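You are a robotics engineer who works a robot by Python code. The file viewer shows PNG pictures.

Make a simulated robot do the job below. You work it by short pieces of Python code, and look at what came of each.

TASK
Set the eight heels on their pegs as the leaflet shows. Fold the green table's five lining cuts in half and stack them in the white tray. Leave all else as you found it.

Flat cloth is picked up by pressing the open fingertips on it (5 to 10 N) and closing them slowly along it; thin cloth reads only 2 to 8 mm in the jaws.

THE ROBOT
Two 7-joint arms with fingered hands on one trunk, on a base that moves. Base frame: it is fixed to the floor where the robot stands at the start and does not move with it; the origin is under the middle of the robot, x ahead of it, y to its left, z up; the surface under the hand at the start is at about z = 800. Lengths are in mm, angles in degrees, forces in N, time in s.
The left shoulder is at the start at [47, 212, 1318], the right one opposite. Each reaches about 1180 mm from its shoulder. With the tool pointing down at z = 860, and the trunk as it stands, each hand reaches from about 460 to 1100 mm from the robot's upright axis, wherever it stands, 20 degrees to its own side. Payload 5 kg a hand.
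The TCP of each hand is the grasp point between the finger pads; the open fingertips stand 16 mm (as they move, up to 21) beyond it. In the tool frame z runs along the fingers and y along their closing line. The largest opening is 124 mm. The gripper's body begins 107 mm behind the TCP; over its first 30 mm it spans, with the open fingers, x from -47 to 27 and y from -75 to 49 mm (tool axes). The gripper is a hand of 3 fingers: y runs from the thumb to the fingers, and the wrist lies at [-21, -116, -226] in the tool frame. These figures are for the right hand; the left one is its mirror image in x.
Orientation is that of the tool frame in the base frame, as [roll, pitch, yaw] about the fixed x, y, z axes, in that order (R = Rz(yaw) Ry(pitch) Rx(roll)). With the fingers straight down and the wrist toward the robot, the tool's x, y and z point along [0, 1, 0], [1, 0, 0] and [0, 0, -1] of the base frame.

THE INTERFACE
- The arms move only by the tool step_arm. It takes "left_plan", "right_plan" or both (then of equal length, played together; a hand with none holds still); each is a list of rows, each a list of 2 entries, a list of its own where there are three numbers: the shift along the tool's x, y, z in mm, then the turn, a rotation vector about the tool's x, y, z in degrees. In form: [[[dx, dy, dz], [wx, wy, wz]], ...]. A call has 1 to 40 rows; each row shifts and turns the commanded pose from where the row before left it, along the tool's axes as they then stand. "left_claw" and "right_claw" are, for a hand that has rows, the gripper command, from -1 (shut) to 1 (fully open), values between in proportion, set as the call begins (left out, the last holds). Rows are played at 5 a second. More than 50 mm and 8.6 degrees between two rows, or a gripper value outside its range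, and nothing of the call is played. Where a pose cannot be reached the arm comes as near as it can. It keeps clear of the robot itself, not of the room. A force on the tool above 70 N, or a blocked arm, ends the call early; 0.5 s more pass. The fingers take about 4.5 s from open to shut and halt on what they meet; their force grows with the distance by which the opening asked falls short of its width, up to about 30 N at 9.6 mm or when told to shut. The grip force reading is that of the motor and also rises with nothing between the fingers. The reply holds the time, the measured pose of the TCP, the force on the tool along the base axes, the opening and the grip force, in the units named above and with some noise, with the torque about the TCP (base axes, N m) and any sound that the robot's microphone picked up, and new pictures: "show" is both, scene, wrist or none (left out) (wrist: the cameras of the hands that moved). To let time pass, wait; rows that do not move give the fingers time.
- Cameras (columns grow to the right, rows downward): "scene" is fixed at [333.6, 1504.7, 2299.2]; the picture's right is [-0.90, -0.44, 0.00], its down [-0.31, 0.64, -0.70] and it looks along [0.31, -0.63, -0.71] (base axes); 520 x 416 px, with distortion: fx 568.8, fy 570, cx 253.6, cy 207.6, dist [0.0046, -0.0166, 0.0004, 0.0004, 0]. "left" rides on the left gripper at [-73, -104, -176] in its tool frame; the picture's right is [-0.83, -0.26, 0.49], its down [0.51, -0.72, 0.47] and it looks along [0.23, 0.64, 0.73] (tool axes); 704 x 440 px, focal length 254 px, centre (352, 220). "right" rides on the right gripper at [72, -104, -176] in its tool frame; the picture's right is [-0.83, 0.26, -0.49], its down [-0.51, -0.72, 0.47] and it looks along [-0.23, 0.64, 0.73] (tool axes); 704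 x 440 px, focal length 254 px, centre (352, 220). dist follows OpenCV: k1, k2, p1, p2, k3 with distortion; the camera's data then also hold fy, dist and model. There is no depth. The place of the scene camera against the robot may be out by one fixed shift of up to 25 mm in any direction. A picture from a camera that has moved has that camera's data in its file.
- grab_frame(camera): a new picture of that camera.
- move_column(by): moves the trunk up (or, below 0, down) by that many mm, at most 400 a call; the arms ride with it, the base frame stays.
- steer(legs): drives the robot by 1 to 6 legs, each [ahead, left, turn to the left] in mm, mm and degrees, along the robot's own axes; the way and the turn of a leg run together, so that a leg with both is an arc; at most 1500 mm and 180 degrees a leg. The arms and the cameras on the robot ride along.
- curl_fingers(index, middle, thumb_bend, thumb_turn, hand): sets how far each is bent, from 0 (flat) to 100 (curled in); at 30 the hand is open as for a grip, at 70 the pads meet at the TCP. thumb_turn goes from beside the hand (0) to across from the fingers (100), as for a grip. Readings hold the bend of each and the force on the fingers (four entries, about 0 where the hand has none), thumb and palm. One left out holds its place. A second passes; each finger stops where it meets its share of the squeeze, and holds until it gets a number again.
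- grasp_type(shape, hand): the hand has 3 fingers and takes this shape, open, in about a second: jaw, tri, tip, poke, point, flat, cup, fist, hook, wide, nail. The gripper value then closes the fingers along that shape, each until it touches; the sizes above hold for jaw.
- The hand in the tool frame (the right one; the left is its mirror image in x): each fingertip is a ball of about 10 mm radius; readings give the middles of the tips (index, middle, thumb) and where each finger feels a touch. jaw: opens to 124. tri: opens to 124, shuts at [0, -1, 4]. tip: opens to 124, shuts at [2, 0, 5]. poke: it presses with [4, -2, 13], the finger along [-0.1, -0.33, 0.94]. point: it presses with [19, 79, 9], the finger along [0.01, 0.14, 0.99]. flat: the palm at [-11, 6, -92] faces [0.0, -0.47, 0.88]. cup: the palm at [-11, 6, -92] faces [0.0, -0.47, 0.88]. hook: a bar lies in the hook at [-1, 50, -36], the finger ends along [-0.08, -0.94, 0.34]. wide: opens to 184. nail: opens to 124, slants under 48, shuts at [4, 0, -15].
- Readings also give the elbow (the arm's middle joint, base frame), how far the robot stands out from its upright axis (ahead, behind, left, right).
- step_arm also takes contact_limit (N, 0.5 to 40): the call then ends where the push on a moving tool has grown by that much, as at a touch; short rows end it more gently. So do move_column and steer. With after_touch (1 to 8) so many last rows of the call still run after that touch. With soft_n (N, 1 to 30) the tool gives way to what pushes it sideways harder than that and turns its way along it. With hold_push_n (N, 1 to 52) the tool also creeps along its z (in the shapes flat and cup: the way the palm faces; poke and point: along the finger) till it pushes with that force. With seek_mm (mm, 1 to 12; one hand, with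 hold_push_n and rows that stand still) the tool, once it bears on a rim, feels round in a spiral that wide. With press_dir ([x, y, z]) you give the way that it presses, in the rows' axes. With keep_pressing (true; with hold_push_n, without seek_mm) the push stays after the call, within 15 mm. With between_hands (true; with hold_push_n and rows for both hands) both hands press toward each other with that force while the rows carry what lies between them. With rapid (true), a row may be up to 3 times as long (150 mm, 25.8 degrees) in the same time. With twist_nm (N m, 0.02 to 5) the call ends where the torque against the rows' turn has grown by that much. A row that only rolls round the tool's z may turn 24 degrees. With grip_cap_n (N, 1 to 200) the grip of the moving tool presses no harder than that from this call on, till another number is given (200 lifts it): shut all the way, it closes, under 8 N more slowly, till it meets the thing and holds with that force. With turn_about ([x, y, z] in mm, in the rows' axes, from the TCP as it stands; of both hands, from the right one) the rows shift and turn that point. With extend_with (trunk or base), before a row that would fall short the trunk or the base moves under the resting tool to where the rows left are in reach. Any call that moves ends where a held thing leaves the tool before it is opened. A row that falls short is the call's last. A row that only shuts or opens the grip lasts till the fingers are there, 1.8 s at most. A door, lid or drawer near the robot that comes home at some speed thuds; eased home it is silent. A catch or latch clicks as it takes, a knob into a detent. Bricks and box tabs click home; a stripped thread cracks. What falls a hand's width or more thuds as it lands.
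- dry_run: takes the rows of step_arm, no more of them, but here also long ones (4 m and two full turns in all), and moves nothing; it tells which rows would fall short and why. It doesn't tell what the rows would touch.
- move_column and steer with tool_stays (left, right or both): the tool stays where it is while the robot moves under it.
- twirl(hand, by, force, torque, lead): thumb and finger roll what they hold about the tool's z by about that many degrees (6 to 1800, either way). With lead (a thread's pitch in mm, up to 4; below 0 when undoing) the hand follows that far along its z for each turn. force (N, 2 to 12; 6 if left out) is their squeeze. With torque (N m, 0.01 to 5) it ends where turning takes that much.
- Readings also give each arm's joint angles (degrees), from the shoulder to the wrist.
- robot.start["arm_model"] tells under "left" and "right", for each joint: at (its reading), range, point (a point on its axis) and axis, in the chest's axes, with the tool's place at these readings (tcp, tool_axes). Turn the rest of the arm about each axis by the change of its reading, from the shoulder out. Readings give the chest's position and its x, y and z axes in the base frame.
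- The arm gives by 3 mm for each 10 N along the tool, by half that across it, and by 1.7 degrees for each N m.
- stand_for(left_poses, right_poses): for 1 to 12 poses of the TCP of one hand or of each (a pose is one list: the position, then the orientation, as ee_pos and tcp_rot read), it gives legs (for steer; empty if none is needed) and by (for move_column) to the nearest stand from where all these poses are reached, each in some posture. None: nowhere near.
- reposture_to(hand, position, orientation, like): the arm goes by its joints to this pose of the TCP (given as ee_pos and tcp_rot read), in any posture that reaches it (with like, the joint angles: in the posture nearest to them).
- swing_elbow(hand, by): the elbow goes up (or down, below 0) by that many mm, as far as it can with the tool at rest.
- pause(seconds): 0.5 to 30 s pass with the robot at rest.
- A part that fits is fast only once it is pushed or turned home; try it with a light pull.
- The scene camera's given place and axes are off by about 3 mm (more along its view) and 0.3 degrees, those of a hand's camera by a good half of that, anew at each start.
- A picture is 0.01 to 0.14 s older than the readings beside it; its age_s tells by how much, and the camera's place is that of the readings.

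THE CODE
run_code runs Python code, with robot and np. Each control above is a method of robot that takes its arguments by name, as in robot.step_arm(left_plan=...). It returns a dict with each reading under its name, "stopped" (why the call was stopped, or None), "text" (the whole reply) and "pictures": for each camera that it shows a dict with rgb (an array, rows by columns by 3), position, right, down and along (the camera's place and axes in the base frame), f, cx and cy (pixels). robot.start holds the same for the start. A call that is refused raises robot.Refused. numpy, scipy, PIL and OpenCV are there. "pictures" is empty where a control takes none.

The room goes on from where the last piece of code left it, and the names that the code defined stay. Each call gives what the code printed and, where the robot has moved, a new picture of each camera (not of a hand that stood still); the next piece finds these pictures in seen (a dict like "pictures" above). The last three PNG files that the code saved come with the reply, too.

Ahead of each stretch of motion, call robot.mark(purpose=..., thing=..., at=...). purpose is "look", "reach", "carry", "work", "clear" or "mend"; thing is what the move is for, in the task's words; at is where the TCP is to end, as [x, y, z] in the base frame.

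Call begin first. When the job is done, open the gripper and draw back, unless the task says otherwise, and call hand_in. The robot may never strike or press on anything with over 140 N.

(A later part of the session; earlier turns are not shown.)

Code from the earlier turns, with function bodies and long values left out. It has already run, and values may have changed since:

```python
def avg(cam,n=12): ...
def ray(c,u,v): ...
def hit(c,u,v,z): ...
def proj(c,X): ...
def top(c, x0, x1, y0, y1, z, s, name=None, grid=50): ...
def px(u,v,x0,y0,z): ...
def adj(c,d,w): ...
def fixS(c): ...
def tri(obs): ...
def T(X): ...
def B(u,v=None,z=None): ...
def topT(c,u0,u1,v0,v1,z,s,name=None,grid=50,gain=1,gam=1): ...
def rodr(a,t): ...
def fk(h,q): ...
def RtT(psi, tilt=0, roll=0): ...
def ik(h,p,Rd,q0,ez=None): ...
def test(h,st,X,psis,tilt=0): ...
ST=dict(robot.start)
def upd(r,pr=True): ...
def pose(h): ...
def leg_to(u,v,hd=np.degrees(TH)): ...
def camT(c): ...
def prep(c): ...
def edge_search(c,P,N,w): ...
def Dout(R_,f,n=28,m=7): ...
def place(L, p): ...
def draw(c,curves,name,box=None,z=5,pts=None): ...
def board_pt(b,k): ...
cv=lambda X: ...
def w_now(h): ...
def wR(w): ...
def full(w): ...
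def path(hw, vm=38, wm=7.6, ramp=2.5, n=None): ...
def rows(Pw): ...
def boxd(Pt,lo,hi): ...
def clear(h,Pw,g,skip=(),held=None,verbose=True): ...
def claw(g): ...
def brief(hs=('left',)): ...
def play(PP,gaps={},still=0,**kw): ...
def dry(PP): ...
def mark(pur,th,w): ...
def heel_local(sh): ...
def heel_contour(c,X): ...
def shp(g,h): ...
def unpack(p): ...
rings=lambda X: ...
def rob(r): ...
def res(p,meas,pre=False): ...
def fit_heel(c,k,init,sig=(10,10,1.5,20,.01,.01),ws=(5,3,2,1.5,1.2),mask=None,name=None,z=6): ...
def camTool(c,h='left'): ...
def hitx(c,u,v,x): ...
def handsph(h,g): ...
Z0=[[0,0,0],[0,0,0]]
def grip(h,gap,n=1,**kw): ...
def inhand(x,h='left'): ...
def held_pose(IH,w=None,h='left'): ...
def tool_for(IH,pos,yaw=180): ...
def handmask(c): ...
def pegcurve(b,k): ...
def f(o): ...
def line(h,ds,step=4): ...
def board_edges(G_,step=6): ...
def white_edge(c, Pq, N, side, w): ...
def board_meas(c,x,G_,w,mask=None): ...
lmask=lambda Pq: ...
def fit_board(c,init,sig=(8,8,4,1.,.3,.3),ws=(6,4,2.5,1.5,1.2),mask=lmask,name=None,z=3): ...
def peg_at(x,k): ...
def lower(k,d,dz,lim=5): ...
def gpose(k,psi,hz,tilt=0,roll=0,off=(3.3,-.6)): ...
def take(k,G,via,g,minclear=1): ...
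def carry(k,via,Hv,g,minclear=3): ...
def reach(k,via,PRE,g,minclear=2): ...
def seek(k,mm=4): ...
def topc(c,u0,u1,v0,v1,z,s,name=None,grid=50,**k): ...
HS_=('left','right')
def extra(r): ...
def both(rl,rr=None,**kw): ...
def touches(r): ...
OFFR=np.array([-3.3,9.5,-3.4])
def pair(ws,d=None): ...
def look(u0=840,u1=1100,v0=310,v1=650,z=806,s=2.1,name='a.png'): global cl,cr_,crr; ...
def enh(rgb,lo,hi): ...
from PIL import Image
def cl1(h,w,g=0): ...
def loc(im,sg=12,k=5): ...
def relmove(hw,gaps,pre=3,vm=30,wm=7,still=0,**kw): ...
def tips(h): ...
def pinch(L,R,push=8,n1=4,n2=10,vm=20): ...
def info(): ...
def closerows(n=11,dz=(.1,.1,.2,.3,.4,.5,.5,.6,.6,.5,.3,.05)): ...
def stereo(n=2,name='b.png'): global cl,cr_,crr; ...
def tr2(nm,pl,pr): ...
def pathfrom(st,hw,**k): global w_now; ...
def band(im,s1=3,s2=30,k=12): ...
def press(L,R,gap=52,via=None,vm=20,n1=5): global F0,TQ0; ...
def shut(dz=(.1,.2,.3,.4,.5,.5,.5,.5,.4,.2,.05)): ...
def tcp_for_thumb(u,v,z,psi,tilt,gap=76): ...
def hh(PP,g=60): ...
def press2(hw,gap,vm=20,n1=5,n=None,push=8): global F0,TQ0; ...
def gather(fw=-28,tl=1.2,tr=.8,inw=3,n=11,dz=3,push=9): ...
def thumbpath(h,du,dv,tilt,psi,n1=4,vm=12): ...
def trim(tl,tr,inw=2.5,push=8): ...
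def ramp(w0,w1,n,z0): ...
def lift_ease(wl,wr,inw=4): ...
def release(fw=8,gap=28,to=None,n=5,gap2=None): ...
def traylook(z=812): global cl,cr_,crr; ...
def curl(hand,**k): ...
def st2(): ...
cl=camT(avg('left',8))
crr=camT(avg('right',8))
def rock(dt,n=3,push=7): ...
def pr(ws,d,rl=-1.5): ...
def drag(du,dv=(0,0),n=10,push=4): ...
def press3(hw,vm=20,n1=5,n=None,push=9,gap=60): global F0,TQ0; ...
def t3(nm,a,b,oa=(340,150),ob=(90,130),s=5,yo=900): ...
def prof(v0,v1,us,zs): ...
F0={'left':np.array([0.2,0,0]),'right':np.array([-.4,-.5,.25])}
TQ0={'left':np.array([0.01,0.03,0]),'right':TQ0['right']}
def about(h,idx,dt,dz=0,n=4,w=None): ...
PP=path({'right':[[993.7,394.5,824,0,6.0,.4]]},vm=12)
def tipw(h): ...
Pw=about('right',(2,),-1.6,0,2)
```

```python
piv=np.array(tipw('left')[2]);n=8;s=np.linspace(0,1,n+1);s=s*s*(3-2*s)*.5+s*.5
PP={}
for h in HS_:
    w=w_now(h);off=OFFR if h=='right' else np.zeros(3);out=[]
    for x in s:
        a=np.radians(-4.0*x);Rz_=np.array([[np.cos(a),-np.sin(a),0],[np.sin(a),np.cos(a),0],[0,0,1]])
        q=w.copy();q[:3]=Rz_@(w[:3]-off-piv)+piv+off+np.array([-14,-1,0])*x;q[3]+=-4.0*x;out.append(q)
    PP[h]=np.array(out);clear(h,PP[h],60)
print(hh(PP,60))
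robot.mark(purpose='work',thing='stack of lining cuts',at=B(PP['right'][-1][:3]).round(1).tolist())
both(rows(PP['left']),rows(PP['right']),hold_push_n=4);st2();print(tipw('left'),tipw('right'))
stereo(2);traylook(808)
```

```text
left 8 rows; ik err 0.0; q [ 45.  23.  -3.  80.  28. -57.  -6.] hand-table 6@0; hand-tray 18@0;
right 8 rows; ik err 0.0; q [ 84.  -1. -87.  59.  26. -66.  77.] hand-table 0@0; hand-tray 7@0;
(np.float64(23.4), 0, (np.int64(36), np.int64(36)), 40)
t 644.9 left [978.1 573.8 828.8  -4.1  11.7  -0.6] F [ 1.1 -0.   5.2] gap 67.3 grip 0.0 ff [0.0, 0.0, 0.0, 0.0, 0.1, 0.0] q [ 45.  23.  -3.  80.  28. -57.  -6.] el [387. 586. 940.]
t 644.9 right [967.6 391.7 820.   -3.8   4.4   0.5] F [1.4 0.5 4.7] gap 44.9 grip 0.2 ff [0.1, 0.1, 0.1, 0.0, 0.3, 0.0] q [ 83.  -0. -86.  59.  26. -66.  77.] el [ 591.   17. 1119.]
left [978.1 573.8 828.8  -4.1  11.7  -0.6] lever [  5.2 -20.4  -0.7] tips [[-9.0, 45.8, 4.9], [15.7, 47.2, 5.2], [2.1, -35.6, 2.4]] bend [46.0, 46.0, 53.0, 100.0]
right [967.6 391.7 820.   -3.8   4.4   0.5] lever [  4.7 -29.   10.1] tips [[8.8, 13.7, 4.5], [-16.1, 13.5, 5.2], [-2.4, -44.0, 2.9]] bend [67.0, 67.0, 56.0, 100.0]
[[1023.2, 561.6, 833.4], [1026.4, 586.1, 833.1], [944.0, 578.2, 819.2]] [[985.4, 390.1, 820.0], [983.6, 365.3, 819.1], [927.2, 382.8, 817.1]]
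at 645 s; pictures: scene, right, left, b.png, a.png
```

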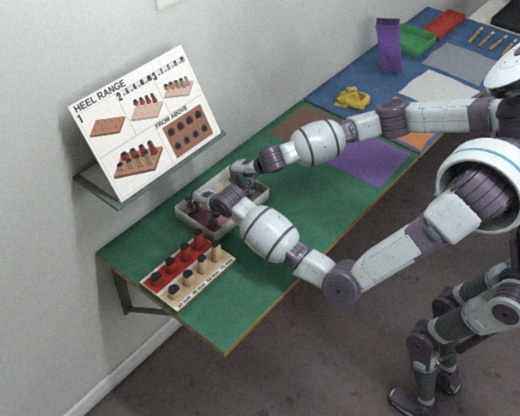

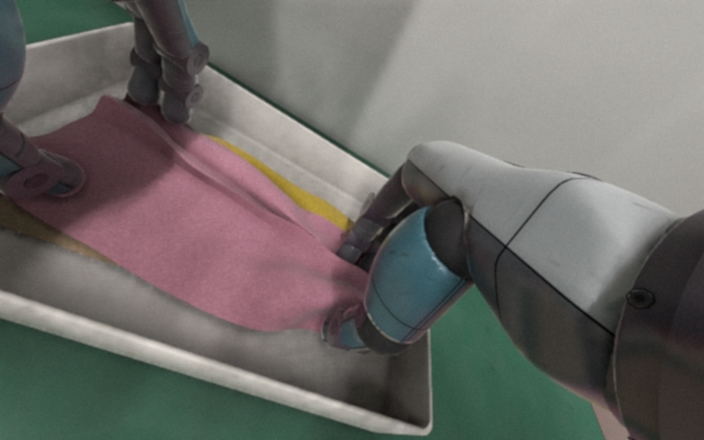

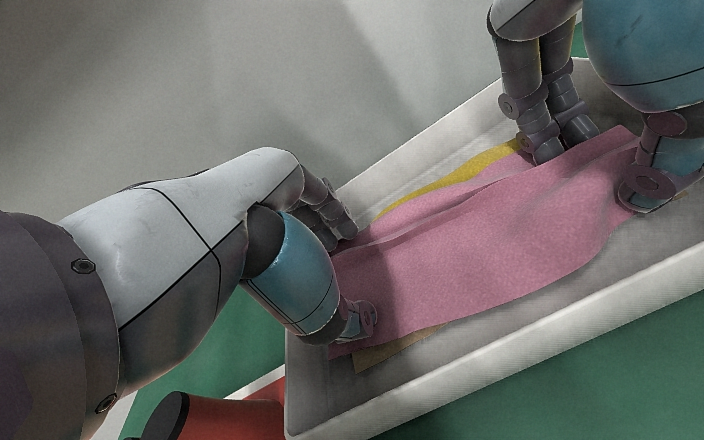

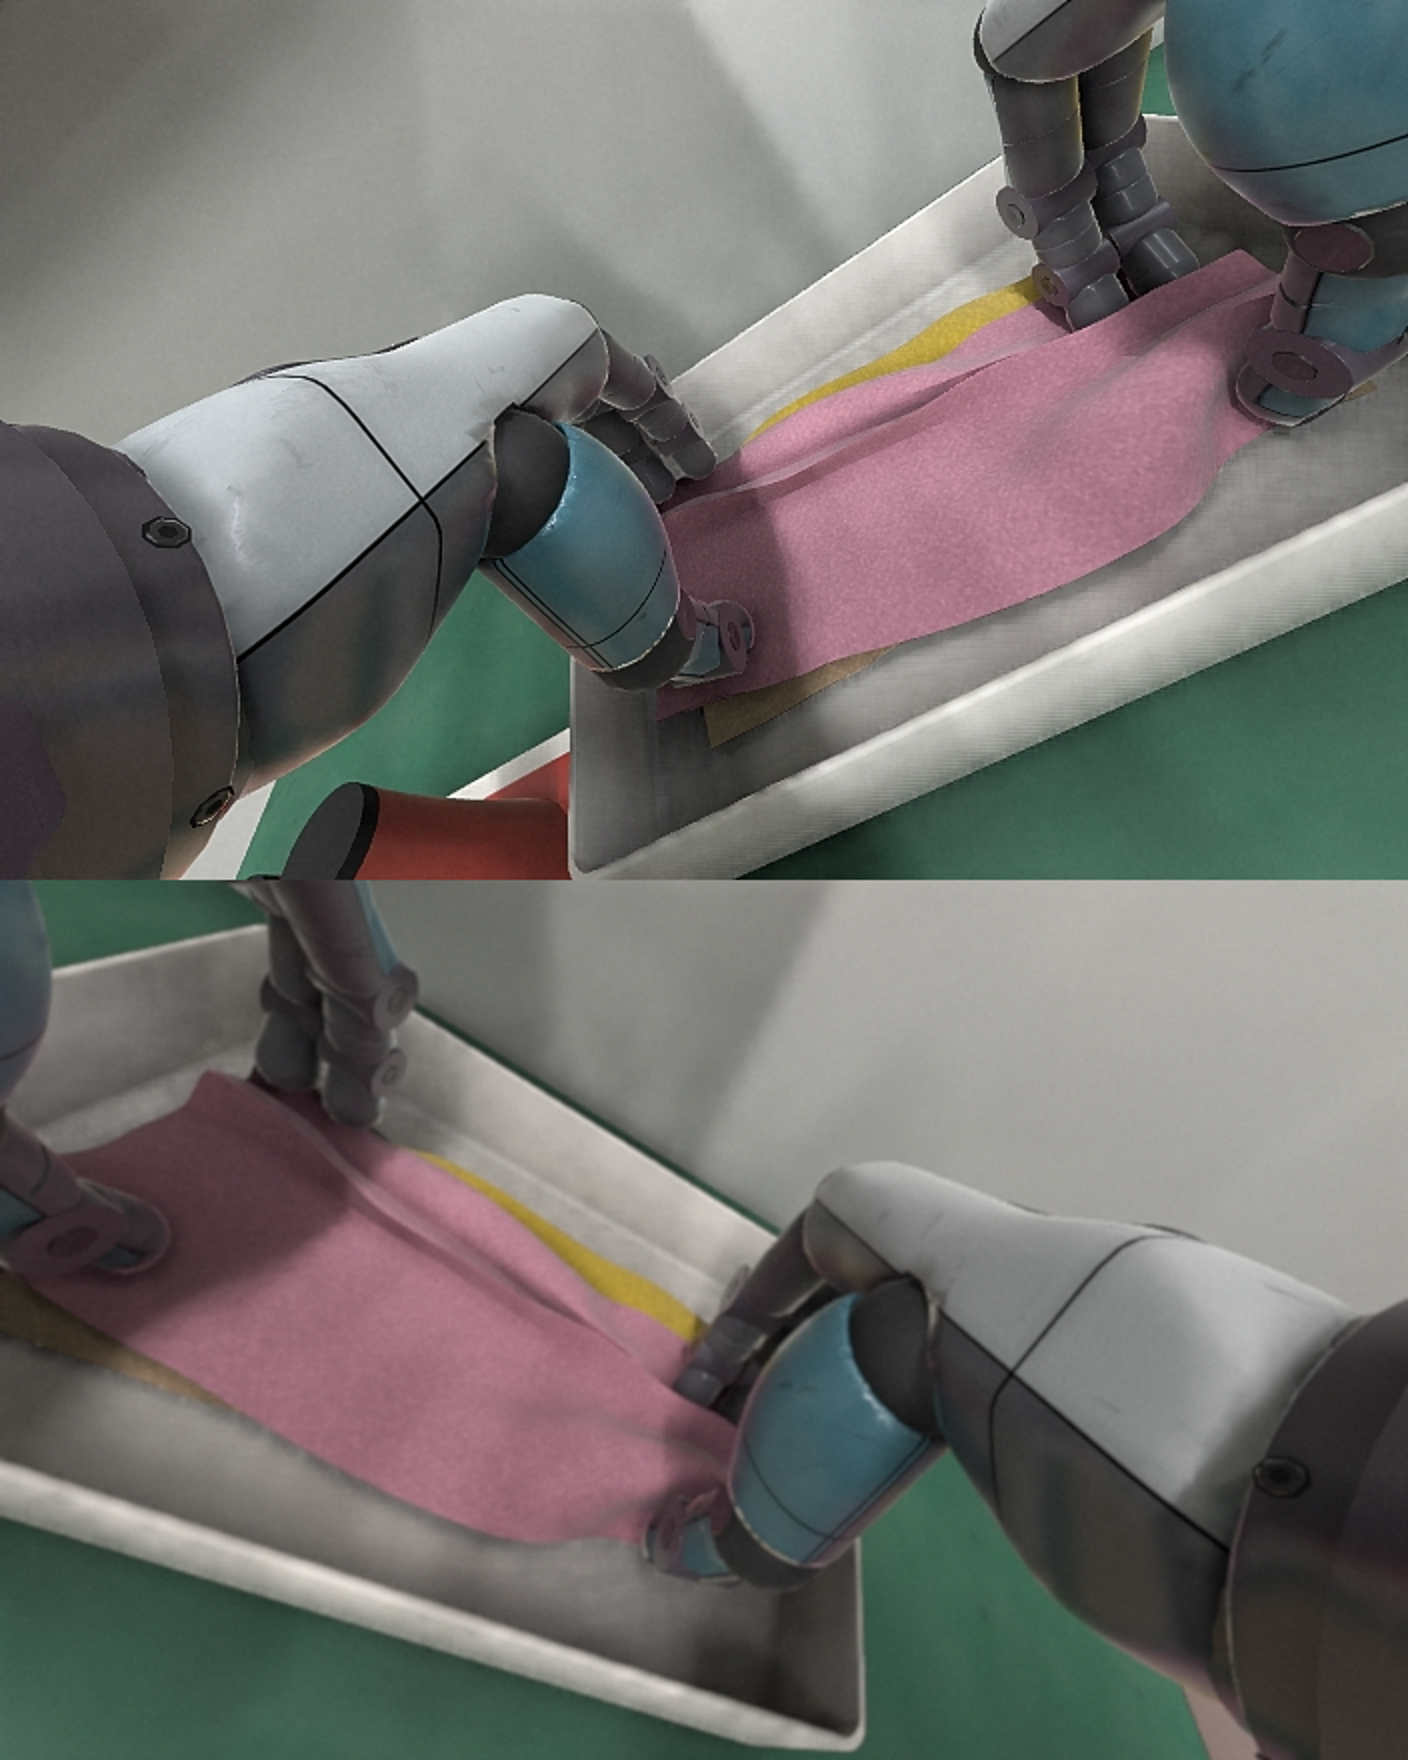

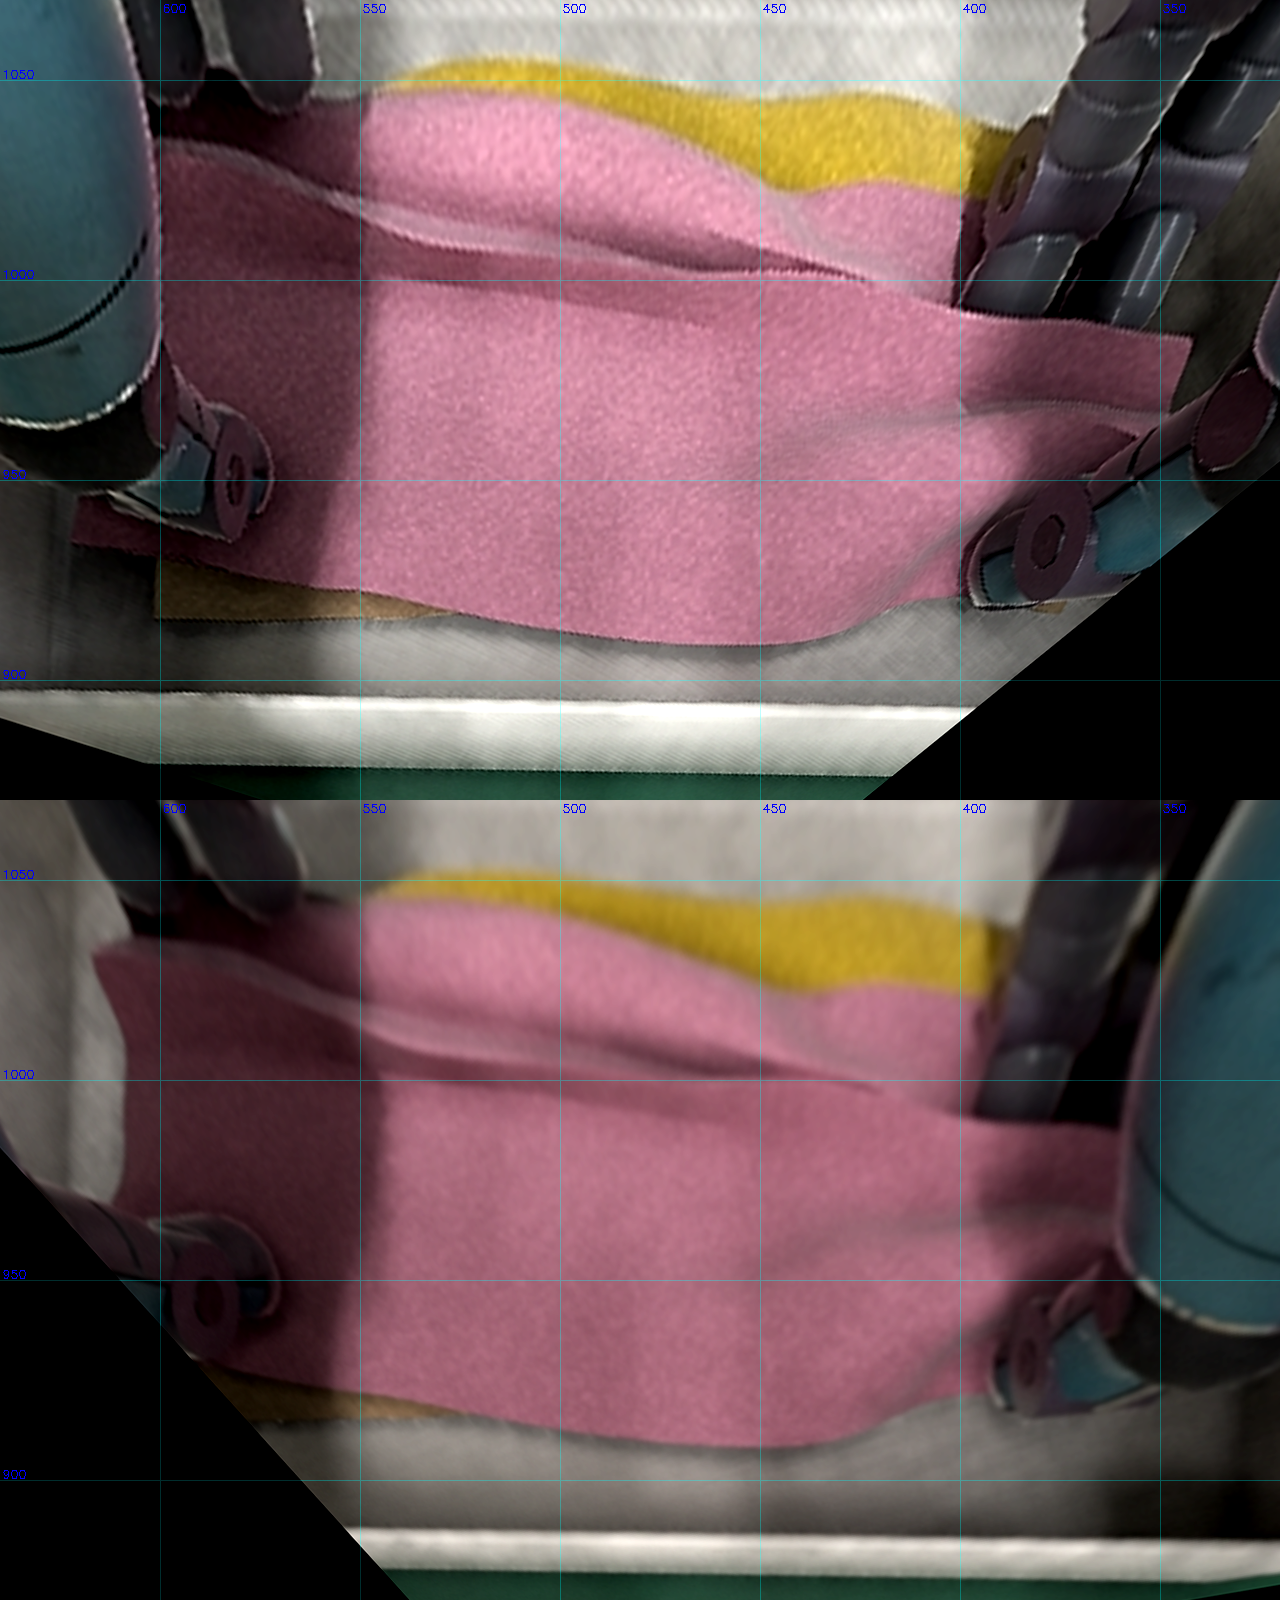

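```python
robot.mark(purpose='work',thing='pink lining cut',at=B(w_now('right')[:3]).round(1).tolist())
Pw=about('right',(0,1),0.8,0,2)
both([Z0]*2,rows(Pw),hold_push_n=7);st2()
curl('right',index=50,middle=50);st2();print(tipw('right'))
stereo(2);traylook(808)
```

```text
t 645.8 left [978.2 573.7 828.7  -4.1  11.7  -0.6] F [1.2 0.  7.1] gap 67.3 grip 0.2 ff [0.0, 0.0, 0.1, 0.0, 0.0, 0.0] q [ 45.  23.  -3.  79.  28. -57.  -6.] el [389. 585. 940.]
t 645.8 right [967.5 391.8 820.6  -3.9   4.7   0.6] F [0.2 0.5 9.1] gap 44.4 grip 0.7 ff [0.1, 0.0, 0.1, 0.1, 2.7, 0.1] q [ 83.  -0. -86.  59.  25. -66.  77.] el [ 592.   15. 1118.]
left [978.2 573.7 828.7  -4.1  11.7  -0.6] lever [  7.1 -32.    3.8] tips [[-9.0, 45.8, 4.9], [15.7, 47.2, 5.2], [2.1, -35.6, 2.4]] bend [46.0, 46.0, 53.0, 100.0]
right [967.5 391.8 820.6  -3.9   4.7   0.6] lever [  9.1 -48.    5.8] tips [[8.8, 13.7, 4.5], [-16.1, 13.5, 5.2], [-1.9, -44.0, 4.3]] bend [67.0, 67.0, 52.0, 100.0]
left [978.3 573.6 828.7  -4.1  11.7  -0.6] lever [  6.8 -35.6   6.5] tips [[-9.0, 45.8, 4.9], [15.7, 47.2, 5.2], [2.1, -35.6, 2.4]] bend [46.0, 46.0, 53.0, 100.0]
right [966.3 391.8 819.5  -3.8   4.5   0.5] lever [  6.1 -53.3   3.2] tips [[8.2, 39.9, 4.7], [-16.4, 40.0, 5.1], [-3.0, -50.1, 1.7]] bend [51.0, 50.0, 49.0, 100.0]
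[[1010.2, 387.9, 821.4], [1008.7, 363.3, 820.8], [919.7, 382.7, 817.2]]
at 647 s; pictures: scene, right, b.png, a.png
```

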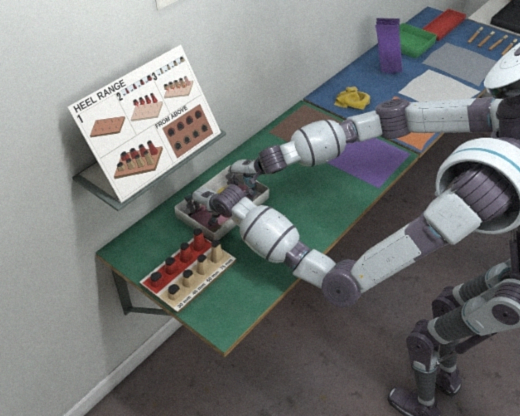

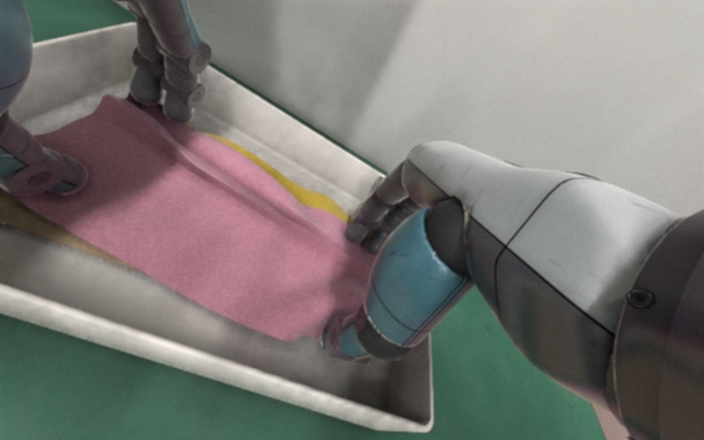

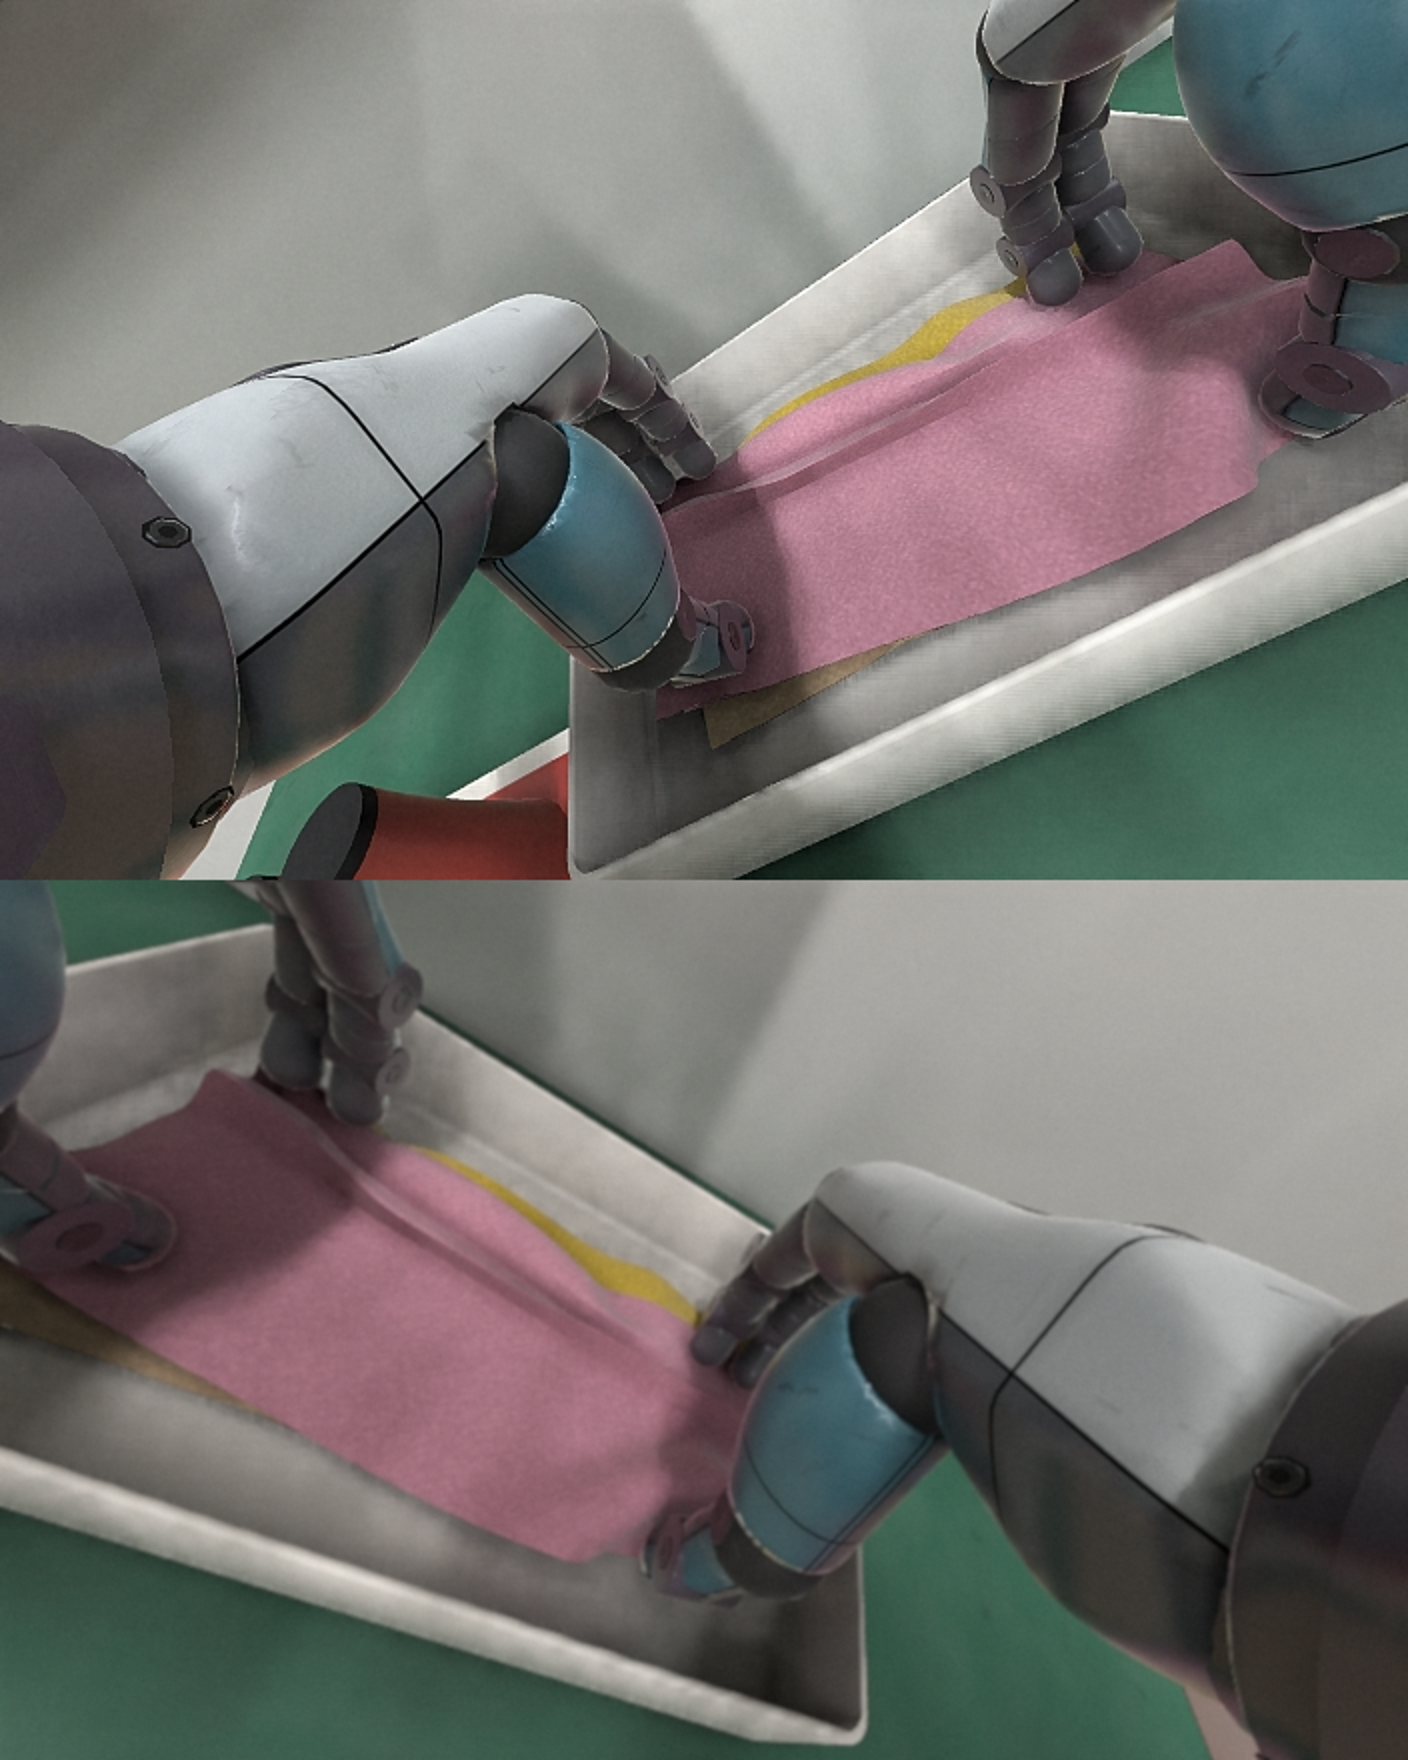

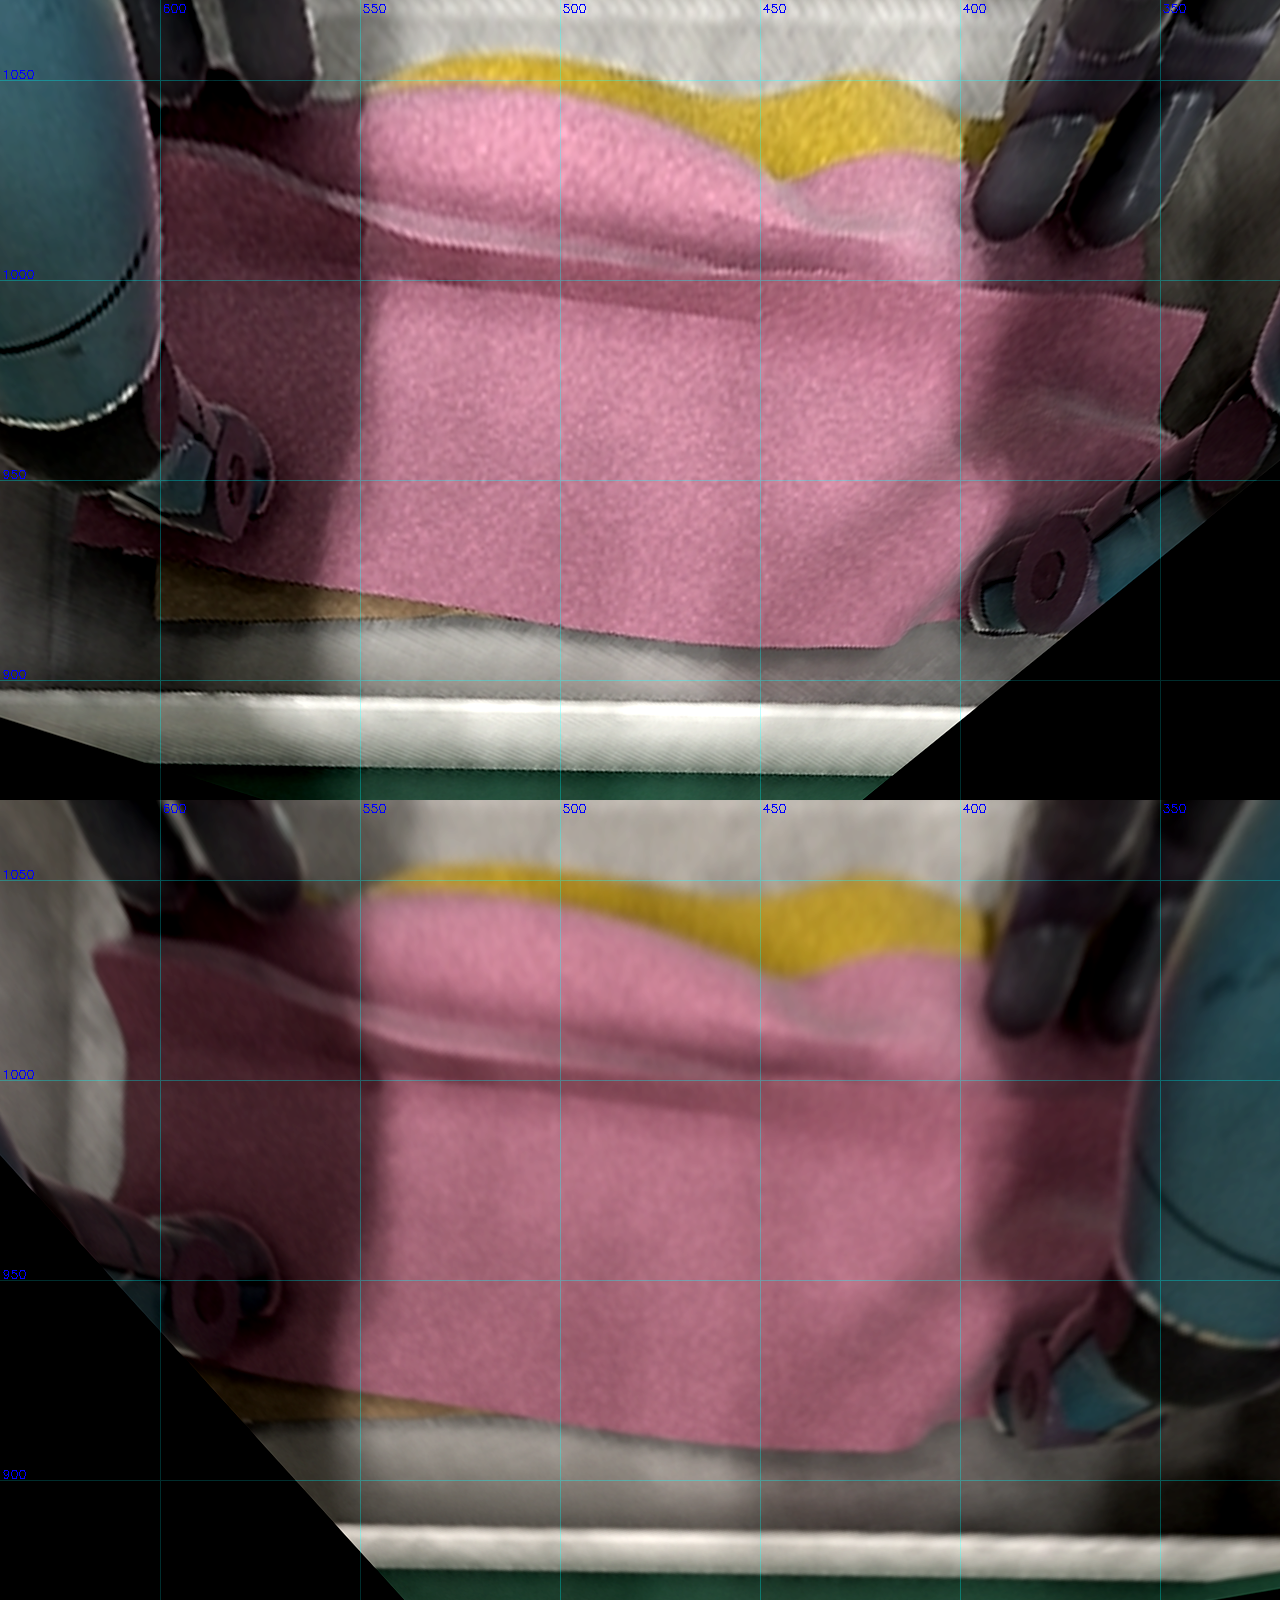

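```python
Pw=about('right',(2,),7,0,3)
both([Z0]*3,rows(Pw),hold_push_n=5)
curl('right',index=62,middle=62)
Pw=about('right',(2,),-8.0,0,4)
both([Z0]*5,rows(Pw)+[Z0],hold_push_n=9);st2();print(tipw('right'))
stereo(2)
```

```text
STOPPED: stopped in row 3 (right hand): the held thing left the tool; the commanded pose is now the measured one
t 648.5 left [979.1 573.8 829.9  -4.1  11.6  -0.6] F [ 0.4 -0.3  2.1] gap 69.0 grip 0.1 ff [0.1, 0.0, 0.0, 0.1, 0.0, 0.1] q [ 45.  23.  -3.  80.  28. -57.  -6.] el [389. 586. 940.]
t 648.5 right [966.5 393.3 824.1  -3.8   9.5   0.5] F [ 0.6 -0.   0.7] gap 74.2 grip 0.0 ff [0.1, 0.1, 0.0, 0.0, 0.0, 0.0] q [ 83.   1. -87.  63.  19. -67.  81.] el [ 590.    8. 1113.]
['stopped in row 3 (right hand): the held thing left the tool; the commanded pose is now the measured one']
t 650.7 left [978.7 573.1 829.   -4.1  11.6  -0.6] F [-0.2  0.1  9.5] gap 68.4 grip 0.1 ff [0.0, 0.0, 0.1, 0.0, 0.0, 0.0] q [ 45.  23.  -3.  79.  28. -57.  -6.] el [390. 585. 941.]
t 650.7 right [967.9 393.3 818.8  -3.7   2.    0.5] F [ 1.6 -0.8  9.2] gap 55.7 grip 0.1 ff [0.0, 0.0, 0.1, 0.0, 0.0, 0.0] q [ 83.  -1. -84.  57.  28. -66.  73.] el [ 590.   25. 1119.]
left [978.7 573.1 829.   -4.1  11.6  -0.6] lever [  9.5 -36.7   1.8] tips [[-9.0, 45.8, 4.9], [15.7, 47.2, 5.2], [1.1, -35.6, 3.8]] bend [46.0, 46.0, 52.0, 100.0]
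right [967.9 393.3 818.8  -3.7   2.    0.5] lever [ 9.2 23.7  3.8] tips [[8.2, 21.9, 3.6], [-15.7, 21.8, 4.0], [-2.3, -48.1, 1.9]] bend [63.0, 63.0, 50.0, 100.0]
[[993.7, 390.6, 819.4], [992.1, 366.7, 818.8], [923.2, 384.6, 818.6]]
at 651 s; pictures: scene, right, b.png
```

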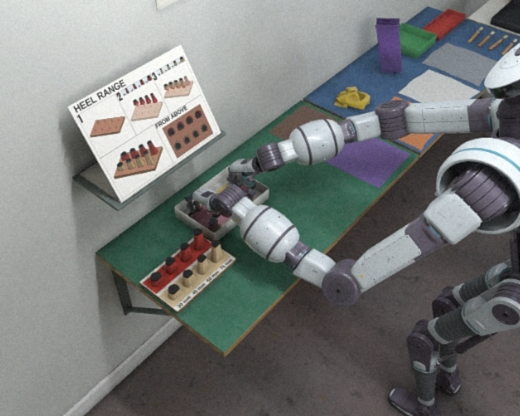

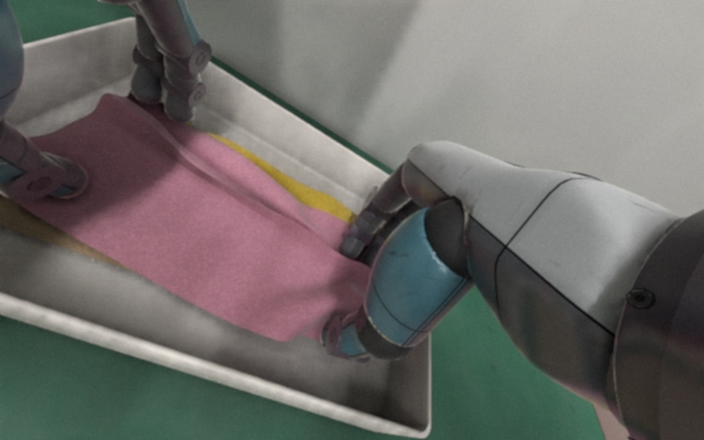

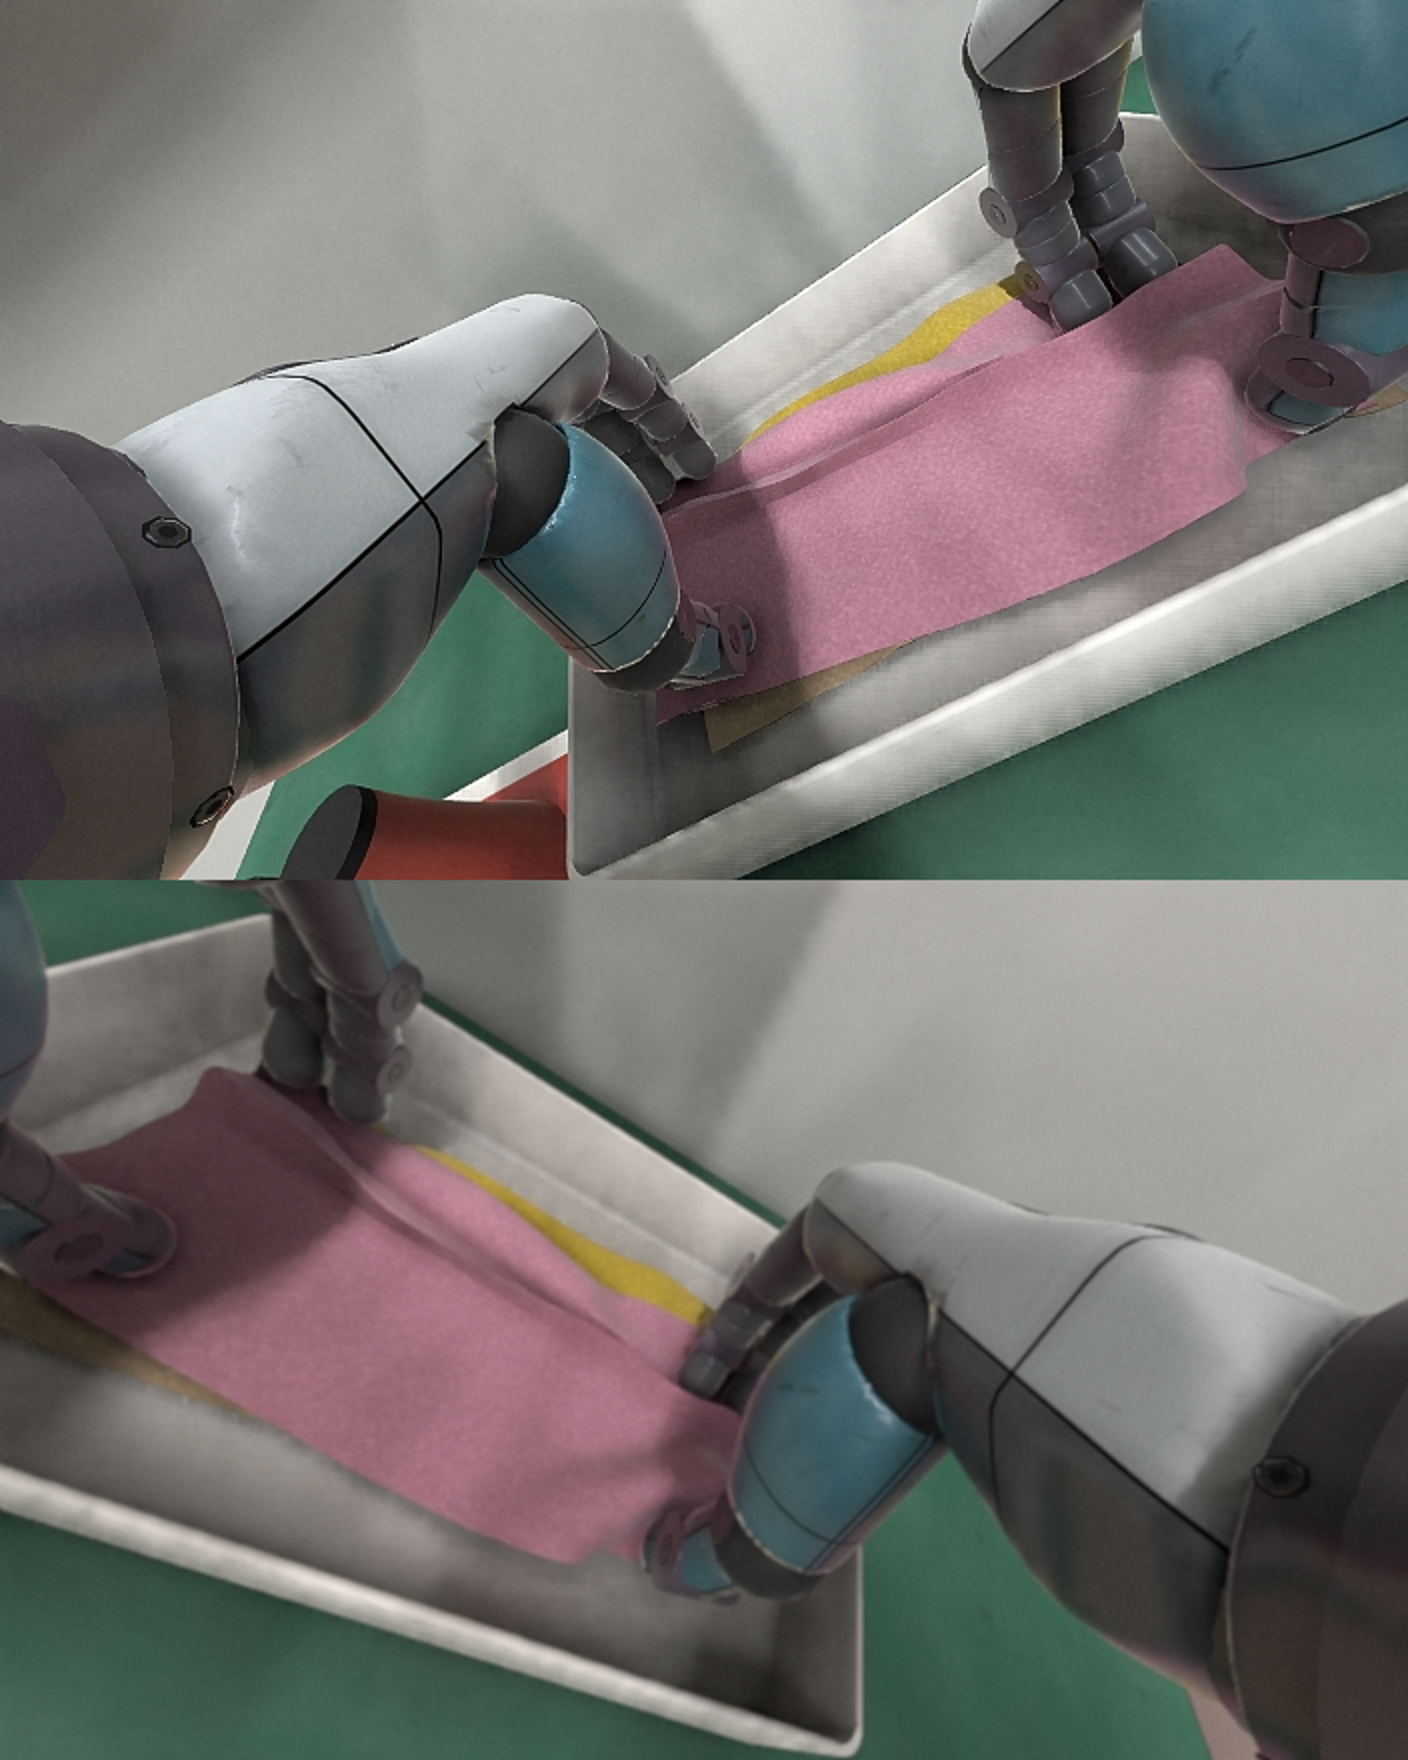

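```python
st2()
stereo(12)
A=enh(cl['rgb'][110:260,544:704],30,190);Bq=enh(crr['rgb'][250:400,250:410],20,160)
Image.fromarray(np.hstack([A,Bq])).resize((320*5,150*5),Image.BICUBIC).save('b.png')
A=topc(cl,890,1060,330,470,807,6,grid=10)
Image.fromarray(enh(A,30,200)).save('a.png')
```

```text
left [978.7 573.1 829.   -4.1  11.6  -0.6] lever [  9.5 -36.7   1.8] tips [[-9.0, 45.8, 4.9], [15.7, 47.2, 5.2], [1.1, -35.6, 3.8]] bend [46.0, 46.0, 52.0, 100.0]
right [967.9 393.3 818.8  -3.7   2.    0.5] lever [ 9.2 23.7  3.8] tips [[8.2, 21.9, 3.6], [-15.7, 21.8, 4.0], [-2.3, -48.1, 1.9]] bend [63.0, 63.0, 50.0, 100.0]
at 651 s; pictures: b.png, a.png
```

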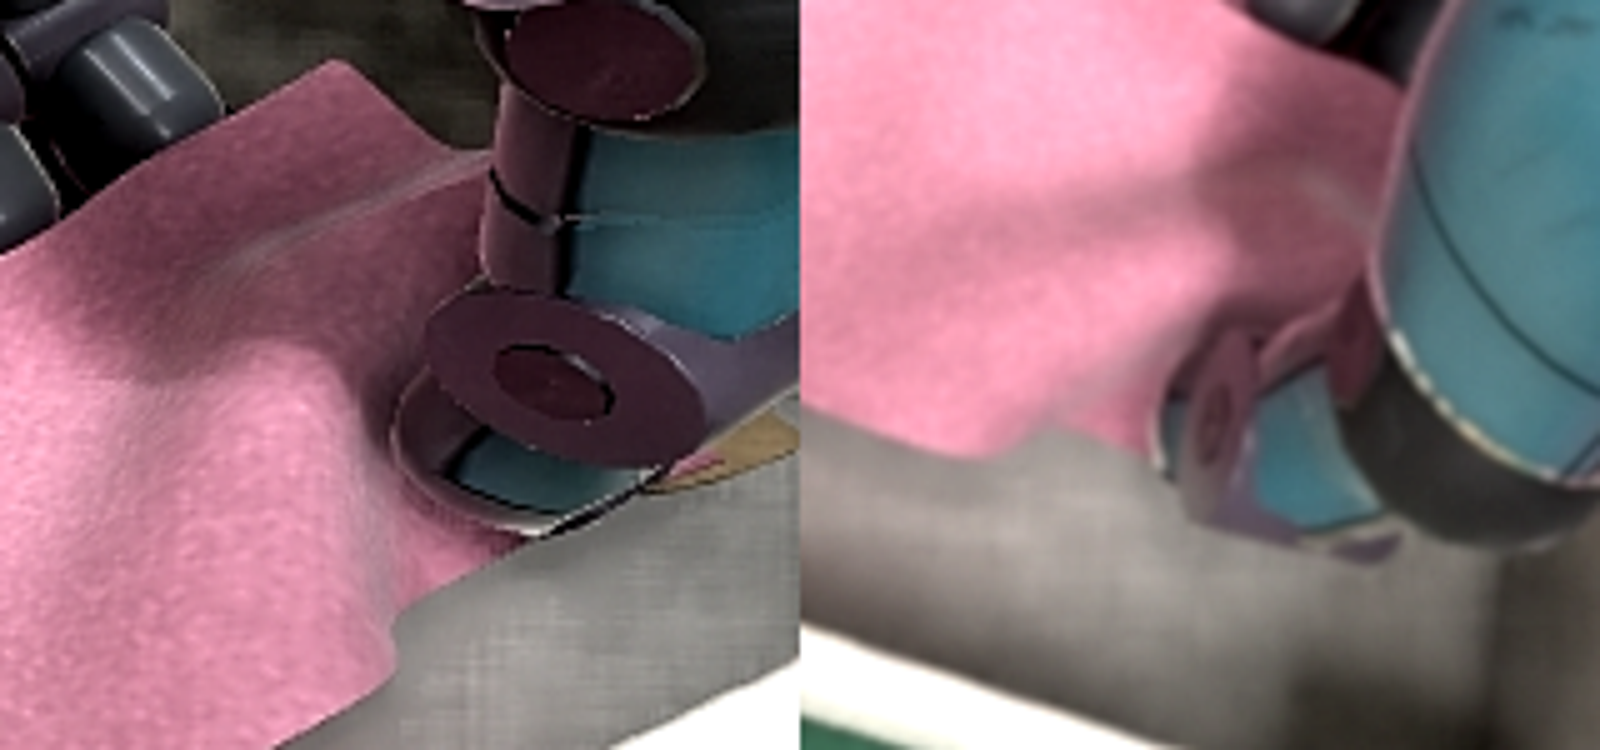

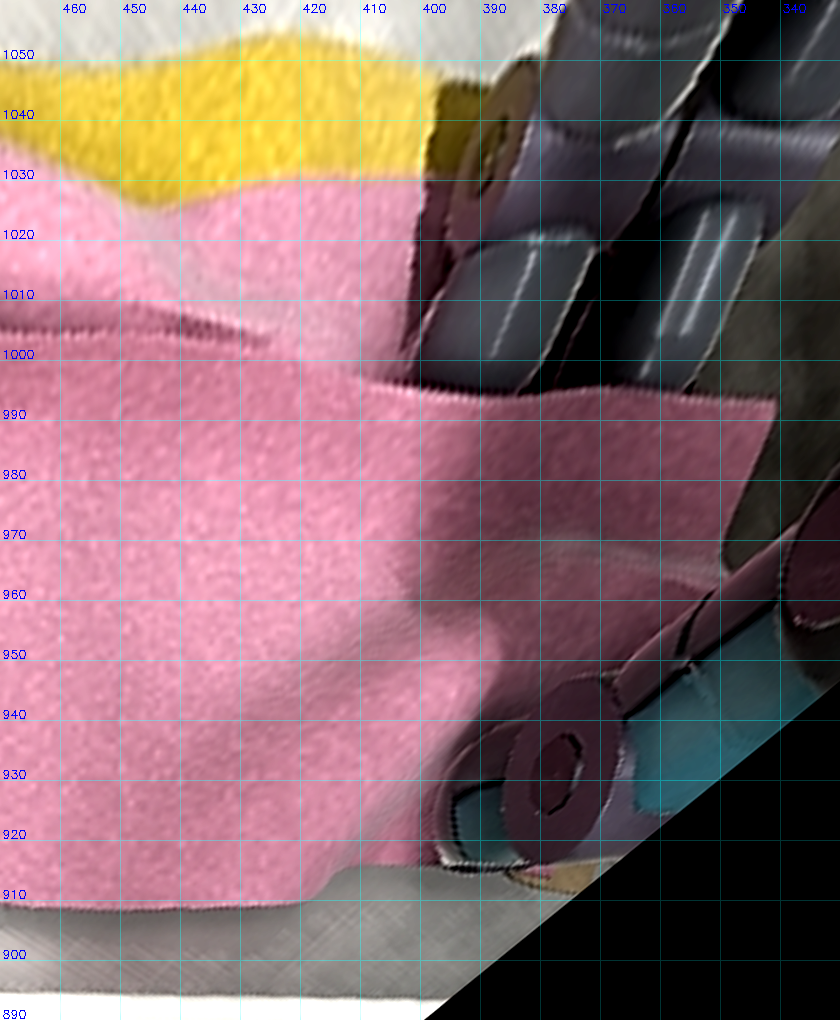

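```python
Pw=about('right',(0,1),1.7,0,2)
both([Z0]*3,rows(Pw)+[Z0],hold_push_n=10);st2();print(tipw('right'))
```

```text
t 652.0 left [979.1 572.7 829.   -4.1  11.5  -0.5] F [-0.7  0.3  8.8] gap 68.7 grip 0.1 ff [0.0, 0.0, 0.0, 0.0, 0.1, 0.0] q [ 45.  23.  -3.  79.  28. -57.  -6.] el [390. 584. 941.]
t 652.0 right [967.2 393.  818.8  -4.    3.5   0.5] F [ 1.6 -0.5  9.9] gap 55.7 grip 0.0 ff [0.1, 0.1, 0.0, 0.0, 0.0, 0.0] q [ 83.  -1. -84.  58.  26. -66.  75.] el [ 590.   22. 1116.]
left [979.1 572.7 829.   -4.1  11.5  -0.5] lever [  8.8 -39.9   7.7] tips [[-9.0, 45.8, 4.9], [15.7, 47.2, 5.2], [1.8, -37.2, 3.0]] bend [46.0, 46.0, 52.0, 100.0]
right [967.2 393.  818.8  -4.    3.5   0.5] lever [  9.9 -13.2  -1.3] tips [[8.2, 21.9, 3.6], [-15.7, 21.8, 4.0], [-2.3, -48.1, 1.9]] bend [63.0, 63.0, 50.0, 100.0]
[[993.1, 390.1, 820.0], [991.3, 366.3, 819.4], [922.5, 384.6, 817.3]]
at 652 s; pictures: scene
```

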